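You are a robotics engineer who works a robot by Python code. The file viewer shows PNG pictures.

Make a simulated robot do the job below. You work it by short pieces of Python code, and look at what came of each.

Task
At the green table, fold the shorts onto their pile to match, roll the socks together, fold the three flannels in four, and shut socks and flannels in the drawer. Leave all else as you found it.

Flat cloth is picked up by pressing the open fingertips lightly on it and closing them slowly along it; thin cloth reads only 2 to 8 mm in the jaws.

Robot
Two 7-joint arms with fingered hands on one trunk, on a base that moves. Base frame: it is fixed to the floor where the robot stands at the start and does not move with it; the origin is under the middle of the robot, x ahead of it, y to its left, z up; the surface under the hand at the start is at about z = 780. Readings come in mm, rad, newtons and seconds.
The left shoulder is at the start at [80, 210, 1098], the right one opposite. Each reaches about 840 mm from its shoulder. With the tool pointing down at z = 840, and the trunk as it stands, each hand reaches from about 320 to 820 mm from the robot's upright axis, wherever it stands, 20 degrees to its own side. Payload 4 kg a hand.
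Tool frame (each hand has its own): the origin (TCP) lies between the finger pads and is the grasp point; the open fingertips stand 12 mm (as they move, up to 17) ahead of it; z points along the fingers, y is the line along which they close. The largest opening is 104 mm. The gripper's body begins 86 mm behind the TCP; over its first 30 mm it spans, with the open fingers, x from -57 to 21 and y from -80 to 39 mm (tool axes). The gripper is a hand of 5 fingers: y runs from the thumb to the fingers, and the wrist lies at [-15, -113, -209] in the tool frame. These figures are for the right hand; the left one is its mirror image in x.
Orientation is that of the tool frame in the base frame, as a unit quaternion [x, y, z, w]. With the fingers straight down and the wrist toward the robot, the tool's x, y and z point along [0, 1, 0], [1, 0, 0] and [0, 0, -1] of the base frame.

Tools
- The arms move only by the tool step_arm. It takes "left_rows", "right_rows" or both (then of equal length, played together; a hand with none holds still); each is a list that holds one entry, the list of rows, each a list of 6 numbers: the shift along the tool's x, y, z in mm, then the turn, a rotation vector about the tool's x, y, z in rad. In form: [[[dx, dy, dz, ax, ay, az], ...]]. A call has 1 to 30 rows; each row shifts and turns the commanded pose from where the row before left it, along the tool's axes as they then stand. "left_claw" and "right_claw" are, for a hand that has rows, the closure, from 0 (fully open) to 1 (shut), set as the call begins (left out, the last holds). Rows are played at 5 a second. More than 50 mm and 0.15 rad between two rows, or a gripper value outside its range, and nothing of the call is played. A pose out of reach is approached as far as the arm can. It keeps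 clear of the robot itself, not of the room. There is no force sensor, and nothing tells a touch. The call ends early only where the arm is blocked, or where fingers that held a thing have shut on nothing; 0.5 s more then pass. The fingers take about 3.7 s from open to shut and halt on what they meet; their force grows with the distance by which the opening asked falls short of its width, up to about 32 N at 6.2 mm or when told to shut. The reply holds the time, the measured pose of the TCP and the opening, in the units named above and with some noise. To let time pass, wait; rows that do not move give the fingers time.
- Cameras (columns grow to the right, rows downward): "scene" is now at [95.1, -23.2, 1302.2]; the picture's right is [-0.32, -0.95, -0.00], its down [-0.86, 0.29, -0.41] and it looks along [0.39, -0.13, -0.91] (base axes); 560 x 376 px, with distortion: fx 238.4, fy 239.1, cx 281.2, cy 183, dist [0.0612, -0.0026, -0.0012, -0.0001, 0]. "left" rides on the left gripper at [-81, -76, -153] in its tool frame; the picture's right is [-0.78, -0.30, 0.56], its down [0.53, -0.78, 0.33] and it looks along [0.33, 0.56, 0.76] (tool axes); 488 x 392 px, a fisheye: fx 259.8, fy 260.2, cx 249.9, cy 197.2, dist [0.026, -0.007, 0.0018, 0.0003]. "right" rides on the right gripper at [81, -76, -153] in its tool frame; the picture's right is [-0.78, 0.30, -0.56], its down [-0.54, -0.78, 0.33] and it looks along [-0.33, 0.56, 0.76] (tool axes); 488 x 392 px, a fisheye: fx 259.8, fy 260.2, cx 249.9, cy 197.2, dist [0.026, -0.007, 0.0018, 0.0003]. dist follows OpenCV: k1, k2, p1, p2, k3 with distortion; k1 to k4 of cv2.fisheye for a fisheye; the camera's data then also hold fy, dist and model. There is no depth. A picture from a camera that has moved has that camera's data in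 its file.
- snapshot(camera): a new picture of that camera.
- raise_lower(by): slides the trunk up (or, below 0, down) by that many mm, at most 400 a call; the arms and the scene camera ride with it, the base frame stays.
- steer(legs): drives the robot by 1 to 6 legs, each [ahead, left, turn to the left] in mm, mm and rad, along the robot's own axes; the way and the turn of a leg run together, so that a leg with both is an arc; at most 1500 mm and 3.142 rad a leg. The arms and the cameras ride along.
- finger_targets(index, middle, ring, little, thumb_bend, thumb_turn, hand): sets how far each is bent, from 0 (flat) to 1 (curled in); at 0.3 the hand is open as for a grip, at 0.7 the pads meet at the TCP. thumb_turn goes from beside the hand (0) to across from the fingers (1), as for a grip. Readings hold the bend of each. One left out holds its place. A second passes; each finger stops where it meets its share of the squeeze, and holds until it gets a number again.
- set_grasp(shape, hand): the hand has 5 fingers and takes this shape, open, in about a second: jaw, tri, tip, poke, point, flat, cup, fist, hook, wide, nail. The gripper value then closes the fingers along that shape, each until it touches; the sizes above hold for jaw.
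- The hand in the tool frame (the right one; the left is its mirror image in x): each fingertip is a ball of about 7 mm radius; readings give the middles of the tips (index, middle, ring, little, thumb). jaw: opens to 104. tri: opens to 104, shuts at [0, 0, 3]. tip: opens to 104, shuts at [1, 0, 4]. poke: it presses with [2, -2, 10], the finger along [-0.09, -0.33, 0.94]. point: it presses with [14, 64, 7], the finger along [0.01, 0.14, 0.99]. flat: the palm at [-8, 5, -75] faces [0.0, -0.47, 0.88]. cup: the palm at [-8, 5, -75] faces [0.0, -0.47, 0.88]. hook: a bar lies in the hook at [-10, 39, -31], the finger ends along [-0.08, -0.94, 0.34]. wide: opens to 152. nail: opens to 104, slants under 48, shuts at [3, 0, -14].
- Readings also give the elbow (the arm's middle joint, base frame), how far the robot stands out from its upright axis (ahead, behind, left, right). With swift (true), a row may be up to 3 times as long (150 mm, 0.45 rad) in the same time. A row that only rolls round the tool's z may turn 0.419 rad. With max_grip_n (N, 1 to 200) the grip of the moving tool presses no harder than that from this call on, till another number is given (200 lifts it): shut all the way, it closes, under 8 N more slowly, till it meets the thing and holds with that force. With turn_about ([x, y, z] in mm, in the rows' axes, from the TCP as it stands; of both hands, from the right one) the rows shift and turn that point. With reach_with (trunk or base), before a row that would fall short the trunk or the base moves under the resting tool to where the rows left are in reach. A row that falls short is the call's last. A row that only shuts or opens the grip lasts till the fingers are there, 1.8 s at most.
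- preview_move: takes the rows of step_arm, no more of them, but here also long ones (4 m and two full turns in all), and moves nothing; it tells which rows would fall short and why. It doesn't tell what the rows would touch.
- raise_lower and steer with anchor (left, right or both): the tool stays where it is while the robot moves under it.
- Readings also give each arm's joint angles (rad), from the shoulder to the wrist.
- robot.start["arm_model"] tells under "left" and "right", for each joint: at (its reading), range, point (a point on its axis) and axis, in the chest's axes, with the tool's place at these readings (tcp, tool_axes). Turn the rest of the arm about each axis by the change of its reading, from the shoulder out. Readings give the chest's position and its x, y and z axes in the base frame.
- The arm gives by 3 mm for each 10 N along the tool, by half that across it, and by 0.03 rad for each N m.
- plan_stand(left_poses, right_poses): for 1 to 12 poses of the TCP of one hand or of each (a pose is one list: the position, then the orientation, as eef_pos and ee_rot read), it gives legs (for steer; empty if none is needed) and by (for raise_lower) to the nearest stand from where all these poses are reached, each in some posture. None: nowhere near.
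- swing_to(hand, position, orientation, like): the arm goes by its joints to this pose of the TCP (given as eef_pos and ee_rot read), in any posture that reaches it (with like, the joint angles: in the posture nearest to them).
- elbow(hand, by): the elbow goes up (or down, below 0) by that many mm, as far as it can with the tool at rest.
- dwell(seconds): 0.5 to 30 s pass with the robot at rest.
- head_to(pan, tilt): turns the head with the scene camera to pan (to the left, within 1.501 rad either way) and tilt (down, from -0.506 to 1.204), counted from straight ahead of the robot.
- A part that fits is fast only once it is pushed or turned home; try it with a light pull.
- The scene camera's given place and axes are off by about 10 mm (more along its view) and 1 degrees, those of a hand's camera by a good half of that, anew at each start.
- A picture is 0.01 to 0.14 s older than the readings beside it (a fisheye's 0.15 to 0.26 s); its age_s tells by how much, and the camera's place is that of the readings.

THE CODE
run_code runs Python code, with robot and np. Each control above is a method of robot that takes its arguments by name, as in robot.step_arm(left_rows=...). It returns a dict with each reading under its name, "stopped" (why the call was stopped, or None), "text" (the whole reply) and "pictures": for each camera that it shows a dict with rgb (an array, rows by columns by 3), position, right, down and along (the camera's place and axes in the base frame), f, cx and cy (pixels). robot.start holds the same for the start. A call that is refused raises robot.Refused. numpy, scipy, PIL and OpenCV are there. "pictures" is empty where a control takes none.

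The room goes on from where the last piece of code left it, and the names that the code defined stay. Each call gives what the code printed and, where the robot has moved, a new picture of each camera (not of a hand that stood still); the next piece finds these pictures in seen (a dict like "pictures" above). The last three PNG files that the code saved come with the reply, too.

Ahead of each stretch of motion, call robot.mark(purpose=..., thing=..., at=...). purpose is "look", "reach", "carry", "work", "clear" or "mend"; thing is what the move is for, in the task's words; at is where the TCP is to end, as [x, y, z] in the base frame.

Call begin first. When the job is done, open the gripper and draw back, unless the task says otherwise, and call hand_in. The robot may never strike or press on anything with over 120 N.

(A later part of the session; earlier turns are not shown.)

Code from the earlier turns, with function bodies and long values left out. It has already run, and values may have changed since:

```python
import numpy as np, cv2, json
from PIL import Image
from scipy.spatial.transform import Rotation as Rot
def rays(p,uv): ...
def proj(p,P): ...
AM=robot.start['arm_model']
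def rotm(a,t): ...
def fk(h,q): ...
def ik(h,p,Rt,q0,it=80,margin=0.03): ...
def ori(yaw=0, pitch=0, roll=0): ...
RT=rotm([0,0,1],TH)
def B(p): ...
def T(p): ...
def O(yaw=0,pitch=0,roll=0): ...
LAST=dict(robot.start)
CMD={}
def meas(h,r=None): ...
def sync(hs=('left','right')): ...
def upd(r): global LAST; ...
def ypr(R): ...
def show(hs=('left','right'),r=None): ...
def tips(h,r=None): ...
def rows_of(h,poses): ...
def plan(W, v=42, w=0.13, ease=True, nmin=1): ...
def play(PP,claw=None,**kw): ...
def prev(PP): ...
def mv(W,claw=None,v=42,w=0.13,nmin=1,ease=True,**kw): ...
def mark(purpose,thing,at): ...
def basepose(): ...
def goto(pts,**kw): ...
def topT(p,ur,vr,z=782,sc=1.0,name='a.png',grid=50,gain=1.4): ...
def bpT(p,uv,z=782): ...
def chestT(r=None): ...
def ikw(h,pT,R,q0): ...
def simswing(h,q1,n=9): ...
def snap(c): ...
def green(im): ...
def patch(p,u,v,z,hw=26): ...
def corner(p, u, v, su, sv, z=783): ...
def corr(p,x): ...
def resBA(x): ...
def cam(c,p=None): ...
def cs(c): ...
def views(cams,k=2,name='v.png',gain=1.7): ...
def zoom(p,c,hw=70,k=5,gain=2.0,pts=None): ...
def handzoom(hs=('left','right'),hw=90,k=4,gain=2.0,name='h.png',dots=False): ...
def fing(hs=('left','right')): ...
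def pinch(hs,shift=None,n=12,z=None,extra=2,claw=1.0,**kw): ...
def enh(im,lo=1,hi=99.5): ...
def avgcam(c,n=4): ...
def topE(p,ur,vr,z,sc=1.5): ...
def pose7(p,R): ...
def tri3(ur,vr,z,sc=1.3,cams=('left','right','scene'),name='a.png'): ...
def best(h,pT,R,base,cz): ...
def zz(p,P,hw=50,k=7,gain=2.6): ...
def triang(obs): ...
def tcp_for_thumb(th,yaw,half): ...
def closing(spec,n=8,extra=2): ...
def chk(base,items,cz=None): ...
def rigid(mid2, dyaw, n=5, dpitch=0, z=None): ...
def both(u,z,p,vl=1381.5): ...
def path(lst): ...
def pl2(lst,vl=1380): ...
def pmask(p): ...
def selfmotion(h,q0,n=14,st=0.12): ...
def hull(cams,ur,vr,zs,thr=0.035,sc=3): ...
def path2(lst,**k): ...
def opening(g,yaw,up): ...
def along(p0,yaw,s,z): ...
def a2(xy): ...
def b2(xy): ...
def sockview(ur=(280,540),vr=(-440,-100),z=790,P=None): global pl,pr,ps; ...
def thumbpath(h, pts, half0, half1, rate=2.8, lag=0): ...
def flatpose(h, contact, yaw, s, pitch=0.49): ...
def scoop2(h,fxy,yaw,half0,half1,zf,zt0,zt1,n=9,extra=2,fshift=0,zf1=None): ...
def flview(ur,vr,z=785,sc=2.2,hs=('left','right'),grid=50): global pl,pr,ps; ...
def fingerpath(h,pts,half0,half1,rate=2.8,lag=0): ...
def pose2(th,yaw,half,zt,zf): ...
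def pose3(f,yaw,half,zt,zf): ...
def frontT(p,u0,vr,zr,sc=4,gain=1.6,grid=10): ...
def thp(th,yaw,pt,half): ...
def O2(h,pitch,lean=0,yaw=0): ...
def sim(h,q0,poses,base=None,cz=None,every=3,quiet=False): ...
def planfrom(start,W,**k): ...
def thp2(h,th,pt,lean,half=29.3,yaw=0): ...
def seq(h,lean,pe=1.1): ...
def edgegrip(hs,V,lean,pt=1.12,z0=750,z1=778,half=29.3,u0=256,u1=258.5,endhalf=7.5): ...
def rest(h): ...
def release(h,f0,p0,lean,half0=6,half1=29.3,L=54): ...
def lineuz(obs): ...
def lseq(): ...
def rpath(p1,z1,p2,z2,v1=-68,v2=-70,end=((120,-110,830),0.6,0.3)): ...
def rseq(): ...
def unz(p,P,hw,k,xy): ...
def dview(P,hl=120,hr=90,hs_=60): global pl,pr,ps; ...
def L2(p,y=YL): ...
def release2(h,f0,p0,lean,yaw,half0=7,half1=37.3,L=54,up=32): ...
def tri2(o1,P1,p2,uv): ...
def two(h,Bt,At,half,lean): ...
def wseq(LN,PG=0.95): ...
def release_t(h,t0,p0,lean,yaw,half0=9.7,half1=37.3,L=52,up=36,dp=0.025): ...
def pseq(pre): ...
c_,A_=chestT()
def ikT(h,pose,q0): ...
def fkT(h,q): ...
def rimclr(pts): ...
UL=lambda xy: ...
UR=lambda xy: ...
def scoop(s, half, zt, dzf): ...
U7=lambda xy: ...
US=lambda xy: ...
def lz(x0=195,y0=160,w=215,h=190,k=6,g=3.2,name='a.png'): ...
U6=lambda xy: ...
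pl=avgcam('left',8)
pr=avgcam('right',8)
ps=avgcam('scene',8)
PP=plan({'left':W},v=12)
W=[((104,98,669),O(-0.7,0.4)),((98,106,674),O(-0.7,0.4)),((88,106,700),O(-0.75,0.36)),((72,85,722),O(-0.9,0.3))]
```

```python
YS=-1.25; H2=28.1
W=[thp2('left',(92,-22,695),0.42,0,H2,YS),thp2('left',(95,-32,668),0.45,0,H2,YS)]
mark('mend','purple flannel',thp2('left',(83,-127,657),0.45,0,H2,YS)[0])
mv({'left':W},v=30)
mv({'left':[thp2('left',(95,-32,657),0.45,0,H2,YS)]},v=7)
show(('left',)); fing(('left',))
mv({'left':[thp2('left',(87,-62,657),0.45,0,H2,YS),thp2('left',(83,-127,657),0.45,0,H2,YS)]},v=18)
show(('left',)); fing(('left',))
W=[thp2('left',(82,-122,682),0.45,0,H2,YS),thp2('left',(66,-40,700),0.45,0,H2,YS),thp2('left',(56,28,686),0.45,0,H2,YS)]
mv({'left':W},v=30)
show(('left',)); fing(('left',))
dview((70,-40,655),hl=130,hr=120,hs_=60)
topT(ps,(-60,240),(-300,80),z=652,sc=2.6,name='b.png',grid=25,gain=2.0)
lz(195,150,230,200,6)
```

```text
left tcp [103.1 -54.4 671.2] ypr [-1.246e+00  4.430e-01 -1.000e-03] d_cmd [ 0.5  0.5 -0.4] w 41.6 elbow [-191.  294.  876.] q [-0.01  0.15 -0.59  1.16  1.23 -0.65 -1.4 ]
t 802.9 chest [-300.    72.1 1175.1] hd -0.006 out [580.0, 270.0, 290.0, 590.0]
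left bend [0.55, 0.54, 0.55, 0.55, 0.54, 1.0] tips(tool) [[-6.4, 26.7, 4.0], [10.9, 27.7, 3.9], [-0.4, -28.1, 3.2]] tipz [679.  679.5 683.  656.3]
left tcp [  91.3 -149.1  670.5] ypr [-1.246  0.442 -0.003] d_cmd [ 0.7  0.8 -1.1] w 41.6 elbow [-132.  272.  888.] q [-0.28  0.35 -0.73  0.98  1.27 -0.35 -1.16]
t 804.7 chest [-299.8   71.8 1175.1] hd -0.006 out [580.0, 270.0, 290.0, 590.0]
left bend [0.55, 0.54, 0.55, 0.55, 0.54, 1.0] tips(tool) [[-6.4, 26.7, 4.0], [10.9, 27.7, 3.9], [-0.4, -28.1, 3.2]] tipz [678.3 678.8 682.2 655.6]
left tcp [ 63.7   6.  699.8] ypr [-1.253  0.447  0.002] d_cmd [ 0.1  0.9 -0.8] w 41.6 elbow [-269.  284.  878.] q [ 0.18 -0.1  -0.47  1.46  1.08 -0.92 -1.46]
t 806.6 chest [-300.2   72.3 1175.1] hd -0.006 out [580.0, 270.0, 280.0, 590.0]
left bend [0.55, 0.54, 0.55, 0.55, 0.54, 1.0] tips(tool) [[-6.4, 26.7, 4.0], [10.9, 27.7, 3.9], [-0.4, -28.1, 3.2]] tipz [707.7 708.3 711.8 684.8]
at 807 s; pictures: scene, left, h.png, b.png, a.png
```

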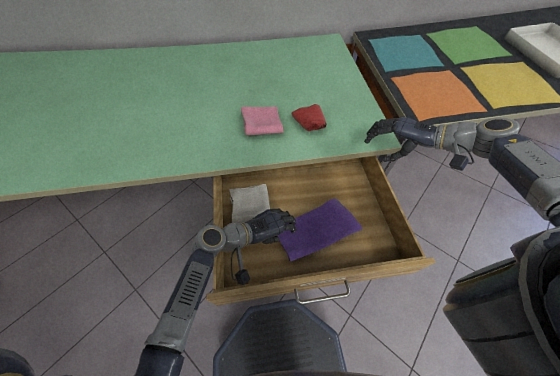

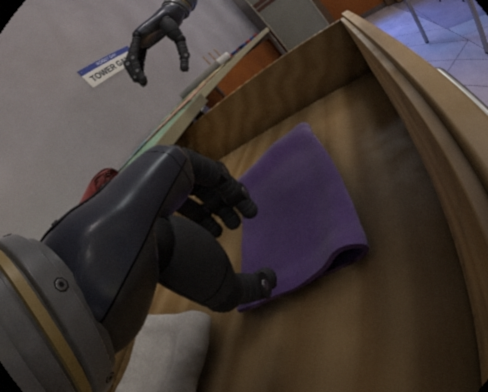

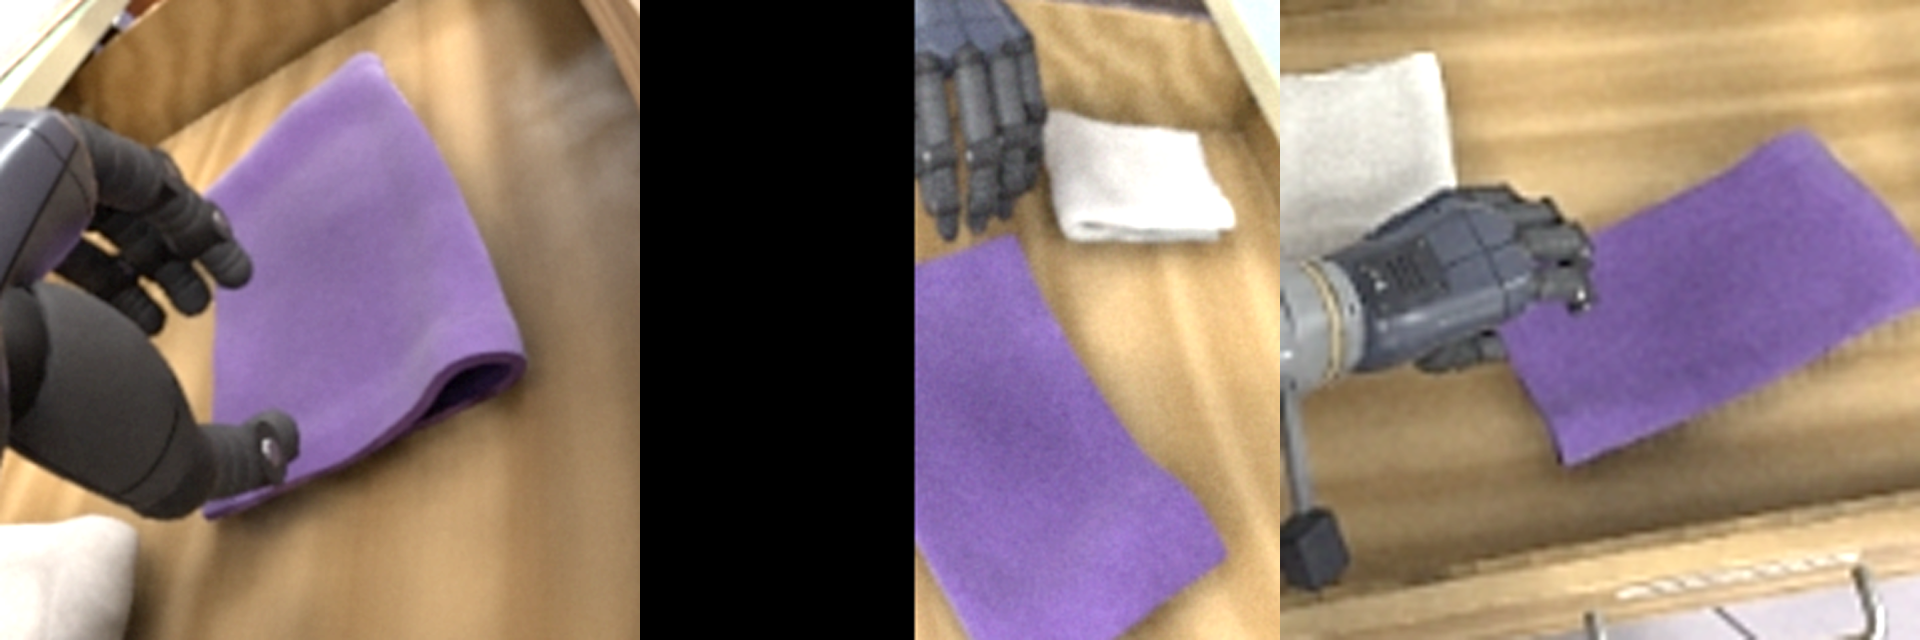

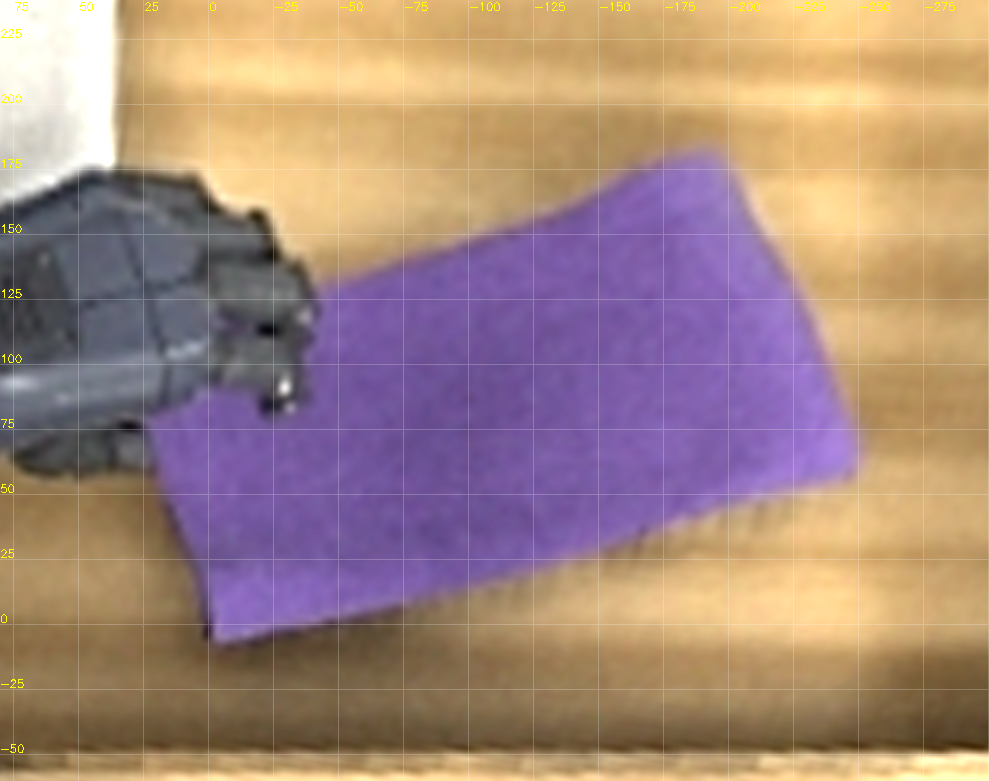

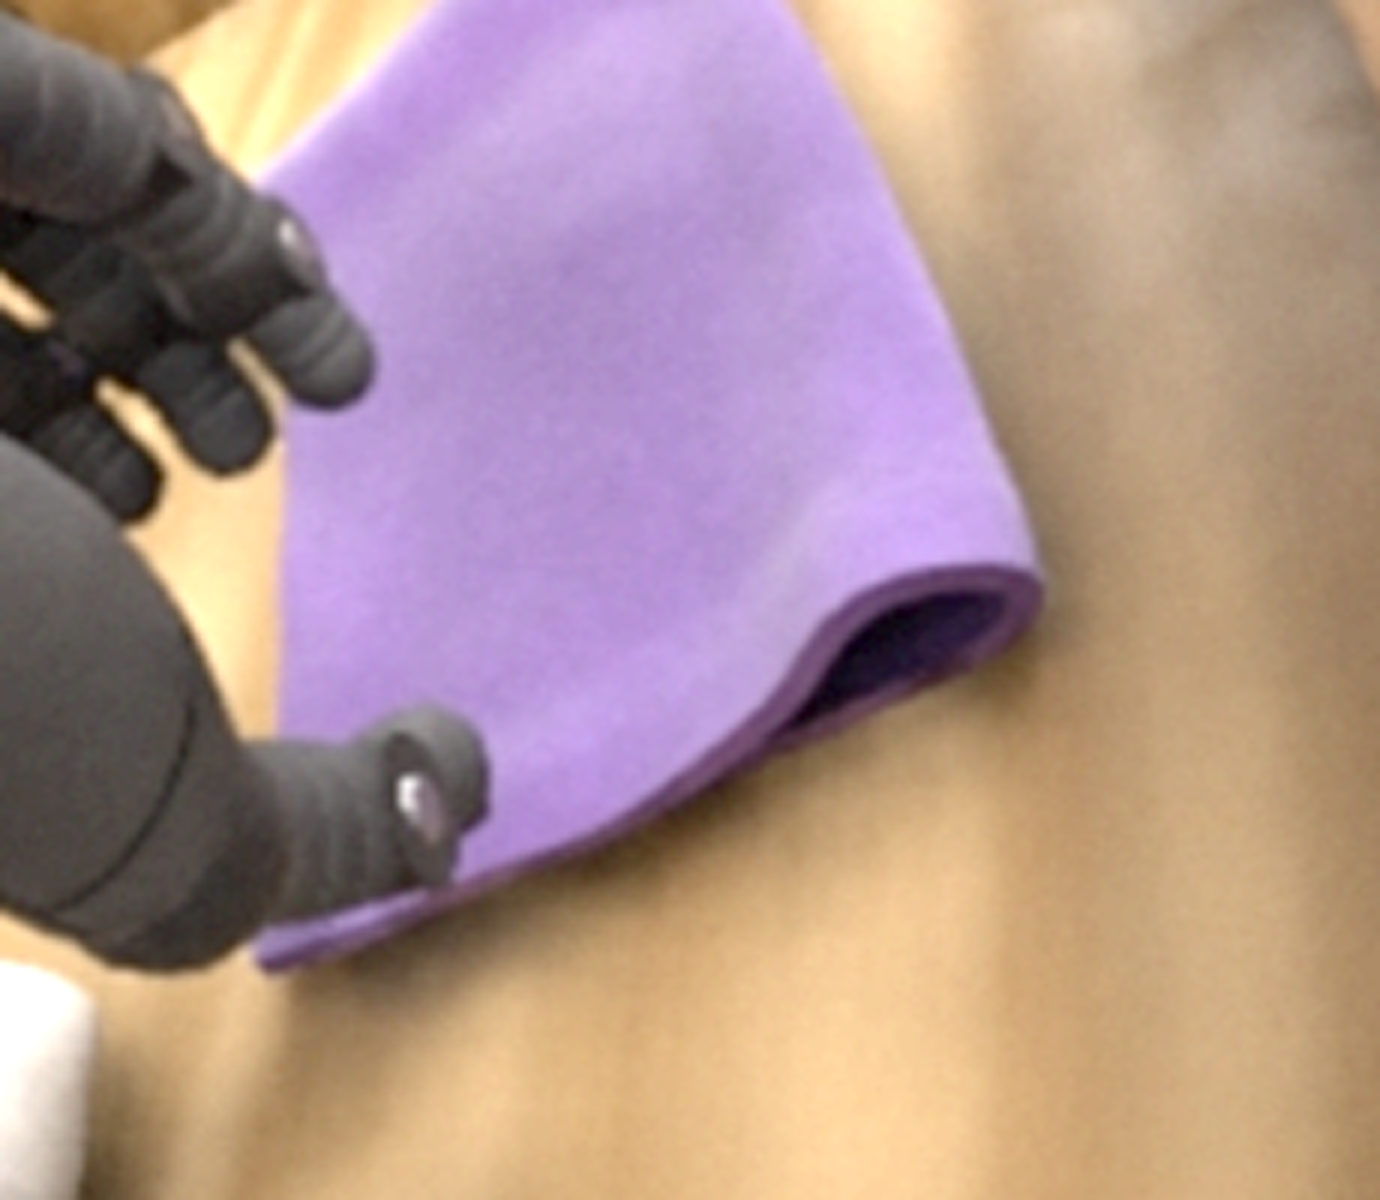

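```python
pl=avgcam('left',8); pr=avgcam('right',8); ps=avgcam('scene',8)
Image.fromarray(zz(pr,(140,-205,660),70,6,2.8)).save('a.png')
Image.fromarray(zz(ps,(140,-205,660),28,15,2.2)).save('b.png')
Image.fromarray(np.hstack([zz(pr,(105,30,650),35,12,2.8),zz(pl,(100,30,650),60,7,3.2)])).save('c.png')
```

```text
at 807 s; pictures: a.png, b.png, c.png
```

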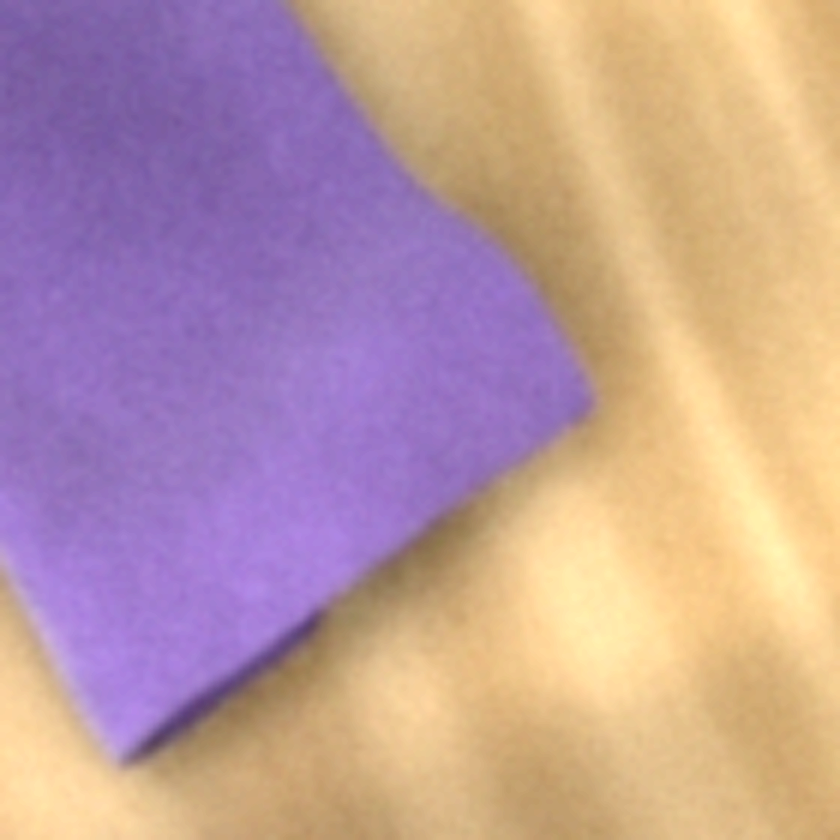

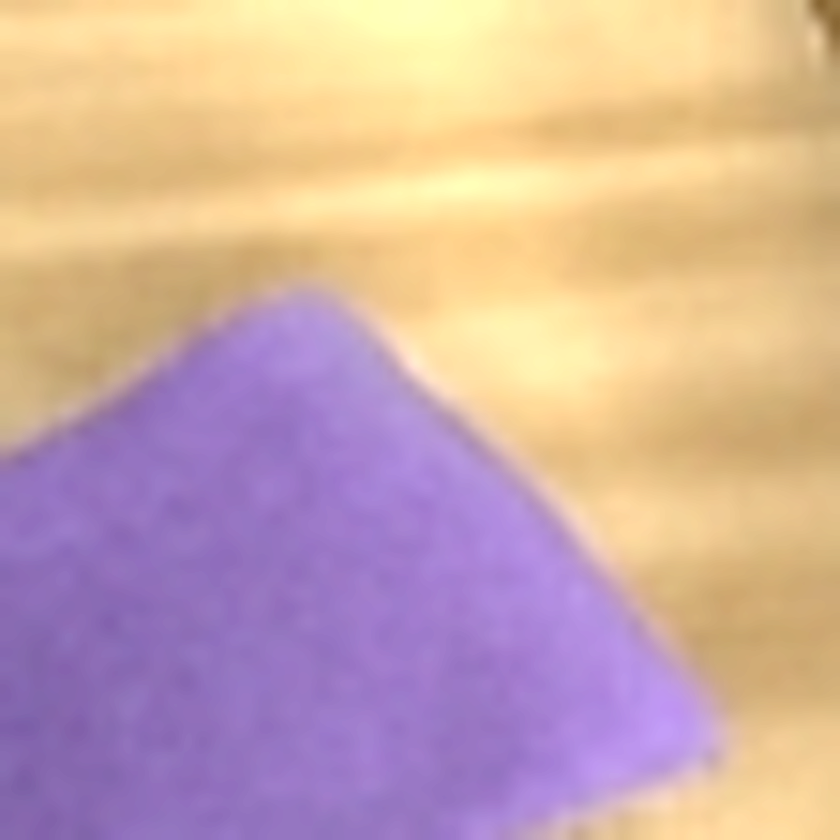

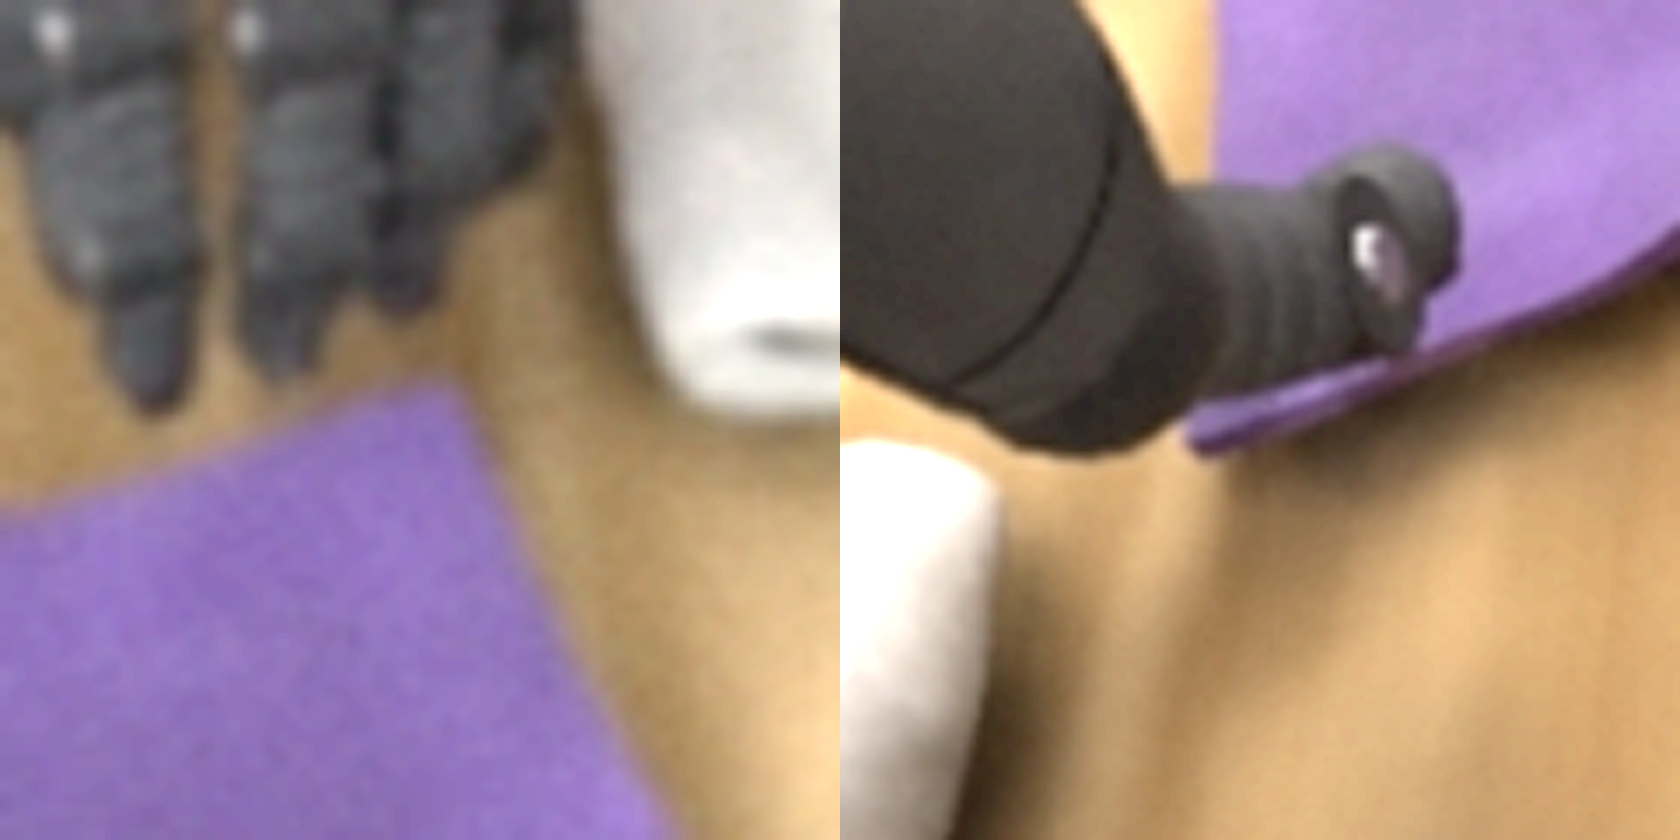

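```python
R1=lambda xy: unz(pr,(140,-205,660),70,6,xy); S1=lambda xy: unz(ps,(140,-205,660),28,15,xy)
R2=lambda xy: unz(pr,(105,30,650),35,12,xy); L2=lambda xy: unz(pl,(100,30,650),60,7,(xy[0]-840,xy[1]))
print('c1',triang([(pr,R2((455,372))),(pl,L2((1188,435)))]))
print('c4',triang([(pr,R1((597,403))),(ps,S1((325,290)))]))
print('hinge tail',triang([(pr,R1((122,765))),(ps,S1((725,760)))]))
for z in (648,655,662,670):
    print(z,'R tail hem',[np.round(bpT(pr,R1(xy),z)[0][:2]).tolist() for xy in ((597,403),(500,472),(420,532),(320,610))],'S',[np.round(bpT(ps,S1(xy),z)[0][:2]).tolist() for xy in ((325,290),(410,375),(500,455),(570,530))])
for z in (647,652,657):
    print(z,'R head hem',[np.round(bpT(pr,R2(xy),z)[0][:2]).tolist() for xy in ((455,372),(300,415),(150,468),(20,512))],'L',[np.round(bpT(pl,L2(xy),z)[0][:2]).tolist() for xy in ((1190,436),(1300,405),(1420,352),(1560,300))])
for z in (650,660,670):
    print(z,'far edge R',[np.round(bpT(pr,R1(xy),z)[0][:2]).tolist() for xy in ((597,403),(510,255),(420,185),(290,0))],'S',[np.round(bpT(ps,S1(xy),z)[0][:2]).tolist() for xy in ((290,288),(200,335),(100,410),(0,455))])
```

```text
c1 (array([109. ,  33.7, 654.9]), [0.6, 1.2])
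c4 (array([ 187.2, -200.9,  638.6]), [0.6, 0.2])
hinge tail (array([  59.1, -252.4,  643.9]), [0.2, 0.1])
648 R tail hem [[183.0, -205.0], [156.0, -215.0], [134.0, -223.0], [108.0, -234.0]] S [[183.0, -198.0], [159.0, -211.0], [136.0, -225.0], [115.0, -235.0]]
655 R tail hem [[181.0, -208.0], [154.0, -218.0], [133.0, -226.0], [107.0, -236.0]] S [[180.0, -195.0], [155.0, -208.0], [133.0, -222.0], [112.0, -232.0]]
662 R tail hem [[178.0, -211.0], [152.0, -221.0], [131.0, -229.0], [106.0, -239.0]] S [[176.0, -193.0], [152.0, -206.0], [130.0, -220.0], [110.0, -229.0]]
670 R tail hem [[175.0, -215.0], [150.0, -224.0], [130.0, -232.0], [105.0, -242.0]] S [[172.0, -190.0], [148.0, -203.0], [126.0, -217.0], [106.0, -226.0]]
647 R head hem [[111.0, 44.0], [86.0, 36.0], [63.0, 25.0], [44.0, 17.0]] L [[116.0, 30.0], [98.0, 27.0], [80.0, 22.0], [61.0, 18.0]]
652 R head hem [[110.0, 38.0], [86.0, 30.0], [63.0, 20.0], [44.0, 12.0]] L [[110.0, 32.0], [93.0, 29.0], [76.0, 24.0], [57.0, 20.0]]
657 R head hem [[110.0, 32.0], [86.0, 24.0], [63.0, 14.0], [45.0, 6.0]] L [[105.0, 35.0], [88.0, 32.0], [71.0, 27.0], [53.0, 23.0]]
650 far edge R [[182.0, -206.0], [177.0, -165.0], [162.0, -143.0], [143.0, -84.0]] S [[184.0, -189.0], [175.0, -165.0], [160.0, -137.0], [152.0, -112.0]]
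660 far edge R [[179.0, -211.0], [173.0, -171.0], [159.0, -149.0], [141.0, -92.0]] S [[179.0, -186.0], [170.0, -162.0], [155.0, -135.0], [147.0, -110.0]]
670 far edge R [[175.0, -215.0], [170.0, -177.0], [156.0, -155.0], [138.0, -100.0]] S [[174.0, -183.0], [165.0, -159.0], [150.0, -132.0], [143.0, -108.0]]
at 807 s; pictures: none, as the robot has not moved
```

```python
def pinchpose(h,th,yaw,half,dzf,lean):
    # thumb tip at th; index tip dzf higher
    sx=-6.2 if h=='left' else 6.2
    tt=np.array([0,-half-0.4,3.0]); ti=np.array([sx,half-0.4,4.2])
    from scipy.optimize import brentq
    pt=brentq(lambda p:(O2(h,p,lean,yaw)@(ti-tt))[2]-dzf,-0.9,0.9); R=O2(h,pt,lean,yaw)
    return (T(B(th)-R@tt),R),pt,T(B(th)+R@(ti-tt))
LN=0.08; HP=24.3
yl=0.32; dl=np.array([np.cos(yl),np.sin(yl)]); nl=np.array([np.sin(yl),-np.cos(yl)])
yr=0.37; dr=np.array([np.cos(yr),np.sin(yr)]); nr=np.array([-np.sin(yr),np.cos(yr)])
c1=np.array([110,33.5]); c4=np.array([183,-204])
tl=c1-57*dl+4.5*nl; tr=c4-57*dr+16*nr
(PLp,pt,ix)=pinchpose('left',(*tl,690),yl,HP,0,LN); print(np.round(tl),np.round(ix),pt)
(PRp,pt,ix)=pinchpose('right',(*tr,690),yr,HP,0,LN); print(np.round(tr),np.round(ix),pt)
WL=[((70,10,730),O2('left',0.3,0.03,-0.7)),((78,16,725),O2('left',0.1,LN,0.0)),PLp]
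WR=[((190,-255,835),O2('right',0.35,0.14,0.62)),((160,-205,770),O2('right',0.1,LN,0.45)),PRp]
PP=plan({'left':WL,'right':WR})
qs={}
for h in PP: qs[h],m,e=sim(h,LAST[h+'_joint angles'],PP[h],every=3); print(m,e)
def both(u,z,pt,yaw=0,vl=-12,vr=-245,lean=0.12): return {'left':((u,vl,z),O2('left',pt,lean,yaw)),'right':((u,vr,z),O2('right',pt,lean,yaw))}
seq=[both(140,780,0.15,0.15),both(180,890,0.3),both(95,790,0.15),both(70,765,0.15),both(120,720,0),both(160,665,-0.15)]
PP2=planfrom({'left':PLp,'right':PRp},{h:[s[h] for s in seq] for h in PP})
for h in PP: print(sim(h,qs[h],PP2[h],every=3)[1:])
```

```text
[57. 11.] [105.  21. 690.] 0.014416510316893841
[ 124. -210.] [ 167. -186.  690.] 0.014416510316893841
   left 2 [ 67.   8. 722.] [ 0.17 -0.21 -0.55  1.65  0.7  -0.71 -0.97] el [-300.  281.  885.] e 0.2 m 0.92
   left 5 [ 71.  11. 730.] [ 0.38 -0.3  -0.88  1.72 -0.04 -0.63 -0.17] el [-319.  262.  892.] e 0.1 m 0.84
   left 8 [ 76.  14. 728.] [ 0.77 -0.46 -1.24  1.68 -0.61 -0.72  0.35] el [-334.  200.  909.] e 0.0 m 0.69
   left 11 [ 79.  18. 714.] [ 1.06 -0.69 -1.35  1.55 -1.06 -0.78  0.72] el [-334.  123.  947.] e 0.0 m 0.46
   left 13 [ 81.  19. 693.] [ 1.17 -0.74 -1.37  1.43 -1.23 -0.81  0.95] el [-321.  103.  957.] e 0.0 m 0.41
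0.41 0.2
   right 2 [ 201. -272.  849.] [-1.7  -1.12  1.48  1.25 -0.86  0.92  1.83] el [-209. -408. 1047.] e 0.0 m 0.03
   right 5 [ 185. -246.  828.] [-1.64 -1.12  1.37  1.46 -1.11  0.72  2.12] el [-226. -409. 1049.] e 0.0 m 0.03
   right 8 [ 169. -215.  796.] [-1.66 -1.12  1.25  1.61 -1.55  0.56  2.6 ] el [-221. -410. 1051.] e 0.1 m 0.03
   right 11 [ 154. -202.  739.] [-1.66 -0.97  1.21  1.6  -1.99  0.6   2.94] el [-220. -389. 1011.] e 0.0 m 0.06
   right 13 [ 147. -201.  693.] [-1.66 -0.85  1.19  1.5  -2.1   0.59  2.95] el [-222. -368.  984.] e 0.0 m 0.05
0.03 0.1
   left 2 [132. -10. 764.] [ 1.29 -0.79 -1.54  1.49 -1.16 -0.78  0.7 ] el [-301.   84.  965.] e 0.0 m 0.36
   left 5 [175. -12. 873.] [ 1.4  -0.87 -1.71  1.67 -1.   -0.84  0.3 ] el [-280.   62.  980.] e 0.0 m 0.28
   left 8 [121. -12. 819.] [ 1.19 -0.77 -1.55  1.71 -0.93 -0.83  0.37] el [-319.   98.  960.] e 0.0 m 0.38
   left 11 [101. -12. 735.] [ 1.19 -0.69 -1.47  1.54 -0.85 -0.8   0.43] el [-312.  112.  945.] e 0.2 m 0.46
   left 14 [160. -12. 665.] [ 1.73 -0.74 -1.66  1.11 -0.8  -0.79  0.29] el [-210.   81.  953.] e 0.0 m 0.14
(np.float64(0.14), np.float64(0.2))
   right 2 [ 140. -243.  764.] [-1.38 -0.82  1.28  1.71 -2.13  0.7   2.97] el [-286. -351.  974.] e 0.0 m 0.03
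   right 5 [ 172. -245.  873.] [-1.5  -0.46  1.83  1.92 -2.38  1.13  2.97] el [-253. -262.  904.] e 0.0 m 0.03
   right 8 [ 121. -245.  819.] [-1.05  0.18  1.81  1.96 -2.65  1.4   2.39] el [-211.  -77.  881.] e 0.0 m 0.21
   right 11 [ 101. -245.  735.] [-1.16  0.27  2.01  1.78 -2.76  1.32  2.23] el [-205.  -50.  888.] e 0.0 m 0.1
   right 14 [ 160. -245.  665.] [ 0.29  0.19  0.19  1.35 -2.83  1.15  2.62] el [-187. -144.  877.] e 0.3 m 0.03
(np.float64(0.03), np.float64(0.3))
at 807 s; pictures: none, as the robot has not moved
```

```python
BV=-95
def setbase(u,v,hd=0,cz=None):
    global c_,A_
    c_=B([u,v,cz or chestT()[0][2]]); A_=RT@rotm([0,0,1],hd)
setbase(-300,BV)
print(np.round(np.array(AM['right']['range']),2).tolist())
# anchored shift
q={h:np.array(LAST[h+'_joint angles']) for h in ('left','right')}
for v in np.linspace(72,BV,8)[1:]:
    setbase(-300,v)
    for h in q:
        q[h],e,pts=ikT(h,(T(CMD[h][0]),CMD[h][1]),q[h])
    print(round(v),[np.round(q[h],2).tolist() for h in q],np.round(pts[3]),round(e,1))
tgtR=((PRp[0][0],PRp[0][1],735),PRp[1])
qn,e,pts=ikT('right',tgtR,[-0.2,-0.2,0.4,1.6,0.3,-0.8,0]); print('nat',np.round(qn,2),np.round(pts[3]),e)
for s in np.linspace(0,1,7):
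    p,R,pts=fkT('right',q['right']+(qn-q['right'])*s); print(round(s,2),np.round(p),ypr(R),np.round(pts[3]),np.round(pts[5]))
PP=plan({'left':WL}); ql,m,e=sim('left',q['left'],PP['left'],base=(-300,BV,0),every=4); print(m,e)
for h,q0_ in (('left',ql),('right',qn)): print(sim(h,q0_,PP2[h],base=(-300,BV,0),every=3)[1:])
```

```text
[[-1.87, 1.87], [-1.15, 2.16], [-2.57, 2.57], [0.03, 2.57], [-2.86, 2.86], [-2.01, 2.01], [-3.0, 3.0]]
48 [[0.21, -0.11, -0.42, 1.47, 1.08, -1.0, -1.51], [-1.77, -1.12, 1.5, 1.14, -0.73, 1.02, 1.7]] [-188. -430. 1047.] 0.0
24 [[0.25, -0.13, -0.36, 1.49, 1.09, -1.09, -1.56], [-1.76, -1.11, 1.48, 1.22, -0.75, 0.95, 1.74]] [-190. -453. 1045.] 0.0
0 [[0.28, -0.14, -0.31, 1.5, 1.09, -1.17, -1.6], [-1.76, -1.11, 1.45, 1.29, -0.78, 0.88, 1.78]] [-190. -476. 1043.] 0.0
-23 [[0.32, -0.14, -0.25, 1.5, 1.1, -1.25, -1.64], [-1.77, -1.1, 1.43, 1.35, -0.8, 0.81, 1.82]] [-188. -499. 1043.] 0.0
-47 [[0.35, -0.13, -0.2, 1.49, 1.1, -1.33, -1.68], [-1.79, -1.1, 1.4, 1.41, -0.82, 0.73, 1.86]] [-184. -522. 1042.] 0.0
-71 [[0.38, -0.11, -0.14, 1.48, 1.1, -1.41, -1.71], [-1.81, -1.1, 1.37, 1.46, -0.85, 0.66, 1.9]] [-178. -546. 1043.] 0.0
-95 [[0.42, -0.09, -0.09, 1.47, 1.09, -1.48, -1.75], [-1.83, -1.09, 1.35, 1.51, -0.89, 0.59, 1.96]] [-171. -568. 1042.] 0.2
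nat [-0.39 -0.    0.28  1.72  0.25 -1.1  -0.27] [-242. -306.  876.] 0.03237546683484709
0.0 [ 215. -290.  860.] [0.75 0.5  0.17] [-171. -568. 1042.] [ 105. -461.  984.]
0.17 [ 209. -326.  809.] [0.47  0.605 0.128] [-235. -546.  998.] [  41. -458.  913.]
0.33 [ 189. -352.  754.] [0.197 0.569 0.08 ] [-283. -503.  959.] [  -8. -423.  867.]
0.5 [ 160. -347.  704.] [0.016 0.417 0.03 ] [-309. -448.  926.] [ -28. -371.  849.]
0.67 [ 136. -306.  677.] [-0.023  0.216  0.01 ] [-309. -390.  901.] [ -20. -320.  857.]
0.83 [ 133. -248.  688.] [0.1   0.057 0.041] [-285. -339.  884.] [  11. -284.  890.]
1.0 [ 147. -201.  735.] [0.37  0.014 0.08 ] [-242. -306.  876.] [  50. -273.  941.]
   left 3 [ 68.   9. 728.] [ 0.42 -0.31 -0.16  1.78  0.92 -1.15 -1.36] el [-324.   73.  896.] e 0.0 m 0.78
   left 7 [ 74.  13. 729.] [ 0.54 -0.47 -0.42  1.92  0.39 -0.81 -0.72] el [-357.   44.  916.] e 0.1 m 0.65
   left 11 [ 79.  18. 714.] [ 0.98 -0.65 -0.82  1.87 -0.33 -0.71 -0.09] el [-341.  -36.  945.] e 0.0 m 0.5
   left 13 [ 81.  19. 693.] [ 1.16 -0.74 -0.88  1.78 -0.53 -0.64  0.06] el [-321.  -72.  963.] e 0.0 m 0.41
0.41 0.1
   left 2 [132. -10. 764.] [ 1.22 -0.67 -1.13  1.87 -0.48 -0.77 -0.01] el [-306.  -58.  945.] e 0.0 m 0.48
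   left 5 [175. -12. 873.] [ 1.48 -0.58 -1.52  2.02 -0.37 -1.05 -0.16] el [-257.  -47.  925.] e 0.1 m 0.39
   left 8 [121. -12. 819.] [ 1.07 -0.55 -1.11  2.06 -0.26 -0.96 -0.15] el [-316.  -20.  924.] e 0.0 m 0.51
   left 11 [101. -12. 735.] [ 1.02 -0.53 -0.97  1.87 -0.22 -0.88 -0.15] el [-321.  -13.  922.] e 0.2 m 0.62
   left 14 [160. -12. 665.] [ 1.76 -0.35 -1.69  1.43 -0.22 -0.99 -0.02] el [-222.   13.  893.] e 0.0 m 0.11
(np.float64(0.11), np.float64(0.2))
   right 2 [ 140. -243.  764.] [-0.34 -0.14  0.31  1.88  0.27 -1.   -0.16] el [-281. -319.  881.] e 0.0 m 0.68
   right 5 [ 172. -245.  873.] [-0.34  0.02  0.29  2.08  0.1  -1.2   0.03] el [-237. -303.  875.] e 0.0 m 0.48
   right 8 [ 121. -245.  819.] [-0.38 -0.23  0.24  2.11  0.03 -1.05  0.2 ] el [-304. -332.  888.] e 0.0 m 0.46
   right 11 [ 101. -245.  735.] [-0.41 -0.28  0.24  1.92  0.04 -0.95  0.22] el [-316. -339.  892.] e 0.1 m 0.65
   right 14 [ 160. -245.  665.] [-0.38  0.07  0.34  1.47  0.07 -1.04  0.06] el [-222. -297.  875.] e 0.0 m 0.97
(np.float64(0.45), np.float64(0.1))
at 807 s; pictures: none, as the robot has not moved
```

```python
def handpts(h,p,R):
    sg=1 if h=='right' else -1
    L=[(x*sg,y,z) for x in (-50,-15,20) for (y,z) in ((45,8),(-45,8),(62,-45),(-62,-50),(39,-100),(-80,-100))]+[(81*sg+a,-76+b,-153+c) for a,b,c in ((22,0,0),(0,-22,0),(0,0,22),(-22,0,0),(0,22,0))]+[(-15*sg+a,-113+b,-209+c) for a,b,c in ((45,0,0),(0,-45,0),(0,0,45),(-45,0,0),(0,45,0))]
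    return np.array([T(B(p)+R@np.array(l)) for l in L])
BOX=[((-84,-352,600),(268,-335,745)),((-84,198,600),(268,215,745)),((-84,-375,600),(-66,235,748)),((268,-420,757),(900,1500,780)),((230,-1500,600),(900,-465,800)),((-84,-352,600),(335,215,660))]
def clr(P):
    d=1e9
    for lo,hi in BOX: d=min(d,np.min(np.linalg.norm(np.maximum(0,np.maximum(np.array(lo)-P,P-np.array(hi))),axis=1)))
    return d
qr0=np.array(LAST['right_joint angles'])
for bv,q_s in ((72,qr0),(BV,q['right'])):
  setbase(-300,bv)
  for tg in (((147,-201,800),PRp[1]),((160,-215,850),PRp[1]),((170,-230,880),O2('right',0.2,0.1,0.45)),((170,-230,840),O2('right',0.3,0.1,0.6)),((170,-230,800),O2('right',0.3,0.1,0.8))):
    qn,e,pts=ikT('right',tg,[-0.39,0,0.28,1.72,0.25,-1.1,-0.27])
    path=[fkT('right',q_s+(qn-q_s)*s) for s in np.linspace(0,1,15)]
    print(bv,tg[0],np.round(qn,2),'clr',round(min(clr(handpts('right',p,R)) for p,R,_ in path)),[np.round(path[i][0]).tolist() for i in (4,7,10)])
```

```text
72 (147, -201, 800) [-0.06  0.2   0.6   1.77  0.44 -1.57 -0.81] clr 0 [[186.0, -372.0, 743.0], [123.0, -364.0, 663.0], [107.0, -274.0, 656.0]]
72 (160, -215, 850) [ 0.    0.37  0.59  1.79  0.38 -1.75 -0.81] clr 0 [[186.0, -368.0, 732.0], [129.0, -347.0, 657.0], [127.0, -258.0, 673.0]]
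72 (170, -230, 880) [ 0.09  0.42  0.67  1.76  0.57 -1.8  -0.95] clr 0 [[184.0, -386.0, 735.0], [119.0, -362.0, 652.0], [130.0, -261.0, 676.0]]
72 (170, -230, 840) [ 0.13  0.38  0.7   1.6   0.72 -1.76 -1.2 ] clr 0 [[170.0, -416.0, 725.0], [83.0, -388.0, 620.0], [97.0, -266.0, 630.0]]
72 (170, -230, 800) [ 0.21  0.44  0.67  1.37  0.69 -1.82 -1.44] clr 0 [[147.0, -438.0, 693.0], [40.0, -390.0, 571.0], [64.0, -247.0, 579.0]]
-95 (147, -201, 800) [-0.38  0.08  0.28  1.88  0.22 -1.33 -0.23] clr 0 [[203.0, -338.0, 783.0], [170.0, -335.0, 730.0], [145.0, -278.0, 718.0]]
-95 (160, -215, 850) [-0.34  0.22  0.32  1.93  0.21 -1.53 -0.27] clr 0 [[211.0, -339.0, 789.0], [179.0, -335.0, 740.0], [158.0, -276.0, 743.0]]
-95 (170, -230, 880) [-0.27  0.19  0.4   1.98  0.44 -1.47 -0.46] clr 0 [[214.0, -349.0, 803.0], [182.0, -354.0, 756.0], [164.0, -294.0, 761.0]]
-95 (170, -230, 840) [-0.23  0.09  0.44  1.86  0.69 -1.33 -0.75] clr 0 [[212.0, -373.0, 796.0], [169.0, -385.0, 731.0], [146.0, -315.0, 721.0]]
-95 (170, -230, 800) [-0.18  0.15  0.47  1.67  0.81 -1.41 -1.05] clr 0 [[211.0, -403.0, 773.0], [148.0, -412.0, 685.0], [121.0, -322.0, 666.0]]
at 807 s; pictures: none, as the robot has not moved
```

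```python
for bv,q_s in ((72,qr0),(BV,q['right'])):
  setbase(-300,bv)
  for tg in (((225,-270,880),O2('right',0.8,0.1,0.3)),((225,-270,880),O2('right',0.95,0.1,0.2)),((225,-260,900),O2('right',0.7,0.1,0.3)),((215,-250,900),O2('right',0.6,0.1,0.2)),((215,-250,930),O2('right',0.5,0.1,0.2)),((215,-250,900),O2('right',0.5,0.1,0.0))):
    qn,e,pts=ikT('right',tg,[-0.39,0,0.28,1.72,0.25,-0.4,-0.27])
    path=[fkT('right',q_s+(qn-q_s)*s) for s in np.linspace(0,1,15)]
    print(bv,tg[0],ypr(tg[1]),np.round(qn,2),'clr',round(min(clr(handpts('right',p,R)) for p,R,_ in path)),[np.round(path[i][0]).tolist() for i in (4,7,10)])
```

```text
72 (225, -270, 880) [0.3 0.8 0.1] [ 0.13  0.27  0.81  1.51  1.21 -1.34 -1.33] clr 0 [[175.0, -429.0, 755.0], [91.0, -420.0, 643.0], [119.0, -305.0, 638.0]]
72 (225, -270, 880) [0.2  0.95 0.1 ] [ 0.    0.15  0.87  1.51  1.47 -1.15 -1.48] clr 0 [[186.0, -430.0, 779.0], [100.0, -438.0, 667.0], [116.0, -325.0, 645.0]]
72 (225, -260, 900) [0.3 0.7 0.1] [ 0.12  0.3   0.76  1.63  1.06 -1.37 -1.16] clr 0 [[181.0, -408.0, 757.0], [113.0, -399.0, 660.0], [140.0, -296.0, 667.0]]
72 (215, -250, 900) [0.2 0.6 0.1] [ 0.04  0.23  0.73  1.77  0.92 -1.28 -0.97] clr 0 [[191.0, -383.0, 774.0], [138.0, -385.0, 698.0], [151.0, -303.0, 702.0]]
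72 (215, -250, 930) [0.2 0.5 0.1] [ 0.08  0.36  0.68  1.83  0.74 -1.46 -0.82] clr 0 [[191.0, -369.0, 761.0], [148.0, -359.0, 694.0], [170.0, -282.0, 720.0]]
72 (215, -250, 900) [0.  0.5 0.1] [-0.04  0.17  0.66  1.89  0.64 -1.14 -0.65] clr 0 [[196.0, -347.0, 781.0], [163.0, -352.0, 731.0], [170.0, -299.0, 740.0]]
-95 (225, -270, 880) [0.3 0.8 0.1] [-0.28 -0.1   0.51  1.8   1.22 -0.66 -1.09] clr 0 [[209.0, -361.0, 821.0], [183.0, -385.0, 771.0], [176.0, -341.0, 758.0]]
-95 (225, -270, 880) [0.2  0.95 0.1 ] [-0.52 -0.22  0.6   1.76  1.75 -0.35 -1.57] clr 0 [[216.0, -344.0, 843.0], [198.0, -374.0, 798.0], [186.0, -340.0, 776.0]]
-95 (225, -260, 900) [0.3 0.7 0.1] [-0.25 -0.03  0.46  1.9   0.89 -0.78 -0.77] clr 0 [[206.0, -348.0, 819.0], [186.0, -364.0, 781.0], [185.0, -324.0, 780.0]]
-95 (215, -250, 900) [0.2 0.6 0.1] [-0.29 -0.05  0.38  1.99  0.51 -0.79 -0.4 ] clr 13 [[198.0, -326.0, 819.0], [185.0, -332.0, 795.0], [186.0, -302.0, 802.0]]
-95 (215, -250, 930) [0.2 0.5 0.1] [-0.28  0.11  0.39  2.05  0.39 -1.08 -0.3 ] clr 18 [[206.0, -324.0, 820.0], [195.0, -328.0, 799.0], [196.0, -295.0, 816.0]]
-95 (215, -250, 900) [0.  0.5 0.1] [-0.37 -0.01  0.29  2.04  0.01 -0.88  0.08] clr 11 [[192.0, -305.0, 810.0], [185.0, -299.0, 797.0], [192.0, -277.0, 815.0]]
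at 807 s; pictures: none, as the robot has not moved
```

```python
mark('mend','purple flannel',T(CMD['left'][0]))
r=upd(robot.steer(legs=[[0,-165,0]],anchor='both')); print(r['stopped']); print('\n'.join(l for l in r['text'].split('\n') if 'fingertips' not in l)[:700])
show(); sync()
```

```text
None
time: 810.4
left_eef_pos: [64.3, 2.1, 699.9]
left_ee_rot: [0.968, 0.115, 0.028, 0.22]
left_gripper_width: 41.6
left_shape: jaw
left_bend: [0.55, 0.54, 0.55, 0.55, 0.54, 1.0]
left_joint angles: [0.403, -0.096, -0.079, 1.471, 1.094, -1.478, -1.747]
left_elbow: [-258.0, 124.0, 878.0]
right_eef_pos: [190.6, -303.8, 859.6]
right_ee_rot: [0.403, 0.878, 0.258, 0.032]
right_gripper_width: 58.5
right_shape: jaw
right_bend: [0.47, 0.47, 0.47, 0.47, 0.49, 1.0]
right_joint angles: [-1.859, -1.148, 1.304, 1.508, -0.778, 0.548, 1.897]
right_elbow: [-212.0, -555.0, 1057.0]
trunk travel left (down, up): [-550.0, 290.0]
robot x, y, heading: [-311.0, -64.8, -0.087]
stands out: [580.0, 270.0, 340.0, 550.0]
che
left tcp [ 63.9   7.5 699.9] ypr [-1.251  0.447  0.004] d_cmd [ 0.3  2.4 -0.7] w 41.6 elbow [-268.  102.  878.] q [ 0.4  -0.1  -0.08  1.47  1.09 -1.48 -1.75]
right tcp [ 215.5 -286.7  859.6] ypr [0.75  0.499 0.174] d_cmd [ 0.5  3.3 -0.4] w 58.5 elbow [-165. -571. 1057.] q [-1.86 -1.15  1.3   1.51 -0.78  0.55  1.9 ]
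t 810.4 chest [-300.9  -91.5 1175. ] hd -0.003 out [580.0, 270.0, 340.0, 550.0]
at 810 s; pictures: scene
```

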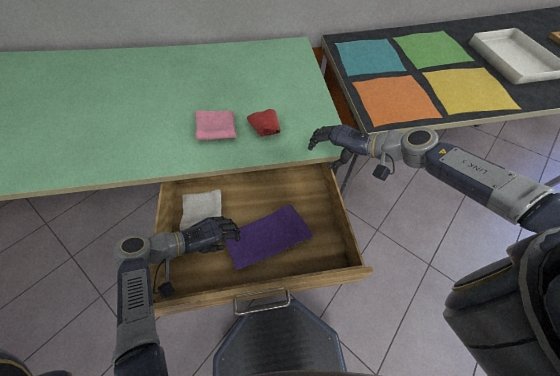

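```python
c_,A_=chestT()
q_s=np.array(LAST['right_joint angles'])
best=None
for tg in (((200,-240,930),O2('right',0.45,0.1,0.15)),((205,-245,945),O2('right',0.55,0.1,0.15)),((195,-235,915),O2('right',0.55,0.1,0.1)),((195,-235,935),O2('right',0.65,0.1,0.15))):
    qn,e,pts=ikT('right',tg,[-0.39,0,0.28,1.72,0.25,-0.8,-0.27])
    path=[fkT('right',q_s+(qn-q_s)*s) for s in np.linspace(0,1,15)]
    cl=min(clr(handpts('right',p,R)) for p,R,_ in path)
    print(tg[0],ypr(tg[1]),np.round(qn,2),'clr',round(cl),'zmin',round(min(p[0][2] for p in path)),[np.round(path[i][0]).tolist() for i in (4,7,10)])
    if best is None or cl>best[0]: best=(cl,tg,qn)
cl,tg,qn=best
if cl>18:
    mark('mend','purple flannel',tg[0])
    try:
        r=upd(robot.swing_to(hand='right',position=[float(x) for x in B(tg[0])],orientation=[float(x) for x in Rot.from_matrix(tg[1]).as_quat()],like=[float(x) for x in qn])); print(r['stopped']); sync(['right']); show()
    except robot.Refused as e: print('refused',e)
```

```text
(200, -240, 930) [0.15 0.45 0.1 ] [-0.32  0.1   0.35  2.11  0.25 -1.13 -0.16] clr 6 zmin 790 [[194.0, -313.0, 807.0], [181.0, -306.0, 790.0], [182.0, -272.0, 816.0]]
(205, -245, 945) [0.15 0.55 0.1 ] [-0.31  0.06  0.36  2.12  0.31 -1.02 -0.2 ] clr 15 zmin 800 [[192.0, -311.0, 813.0], [181.0, -306.0, 800.0], [185.0, -275.0, 828.0]]
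(195, -235, 915) [0.1  0.55 0.1 ] [-0.36 -0.07  0.3   2.11  0.17 -0.85 -0.05] clr 11 zmin 795 [[182.0, -304.0, 808.0], [169.0, -294.0, 795.0], [172.0, -266.0, 819.0]]
(195, -235, 935) [0.15 0.65 0.1 ] [-0.34 -0.1   0.33  2.13  0.33 -0.76 -0.18] clr 20 zmin 806 [[182.0, -304.0, 815.0], [169.0, -296.0, 806.0], [173.0, -269.0, 832.0]]
None
left tcp [ 63.9   7.7 699.8] ypr [-1.251  0.447  0.004] d_cmd [-0.   0.2 -0.1] w 41.6 elbow [-268.  102.  878.] q [ 0.4  -0.1  -0.08  1.47  1.09 -1.48 -1.74]
right tcp [ 195.3 -234.7  935.1] ypr [0.151 0.653 0.103] d_cmd [0. 0. 0.] w 58.5 elbow [-204. -529.  981.] q [-1.74 -0.84  1.19  2.13 -0.21 -0.7   1.11]
t 812.5 chest [-301.2  -90.9 1174.6] hd -0.003 out [550.0, 270.0, 340.0, 520.0]
at 813 s; pictures: scene, right
```

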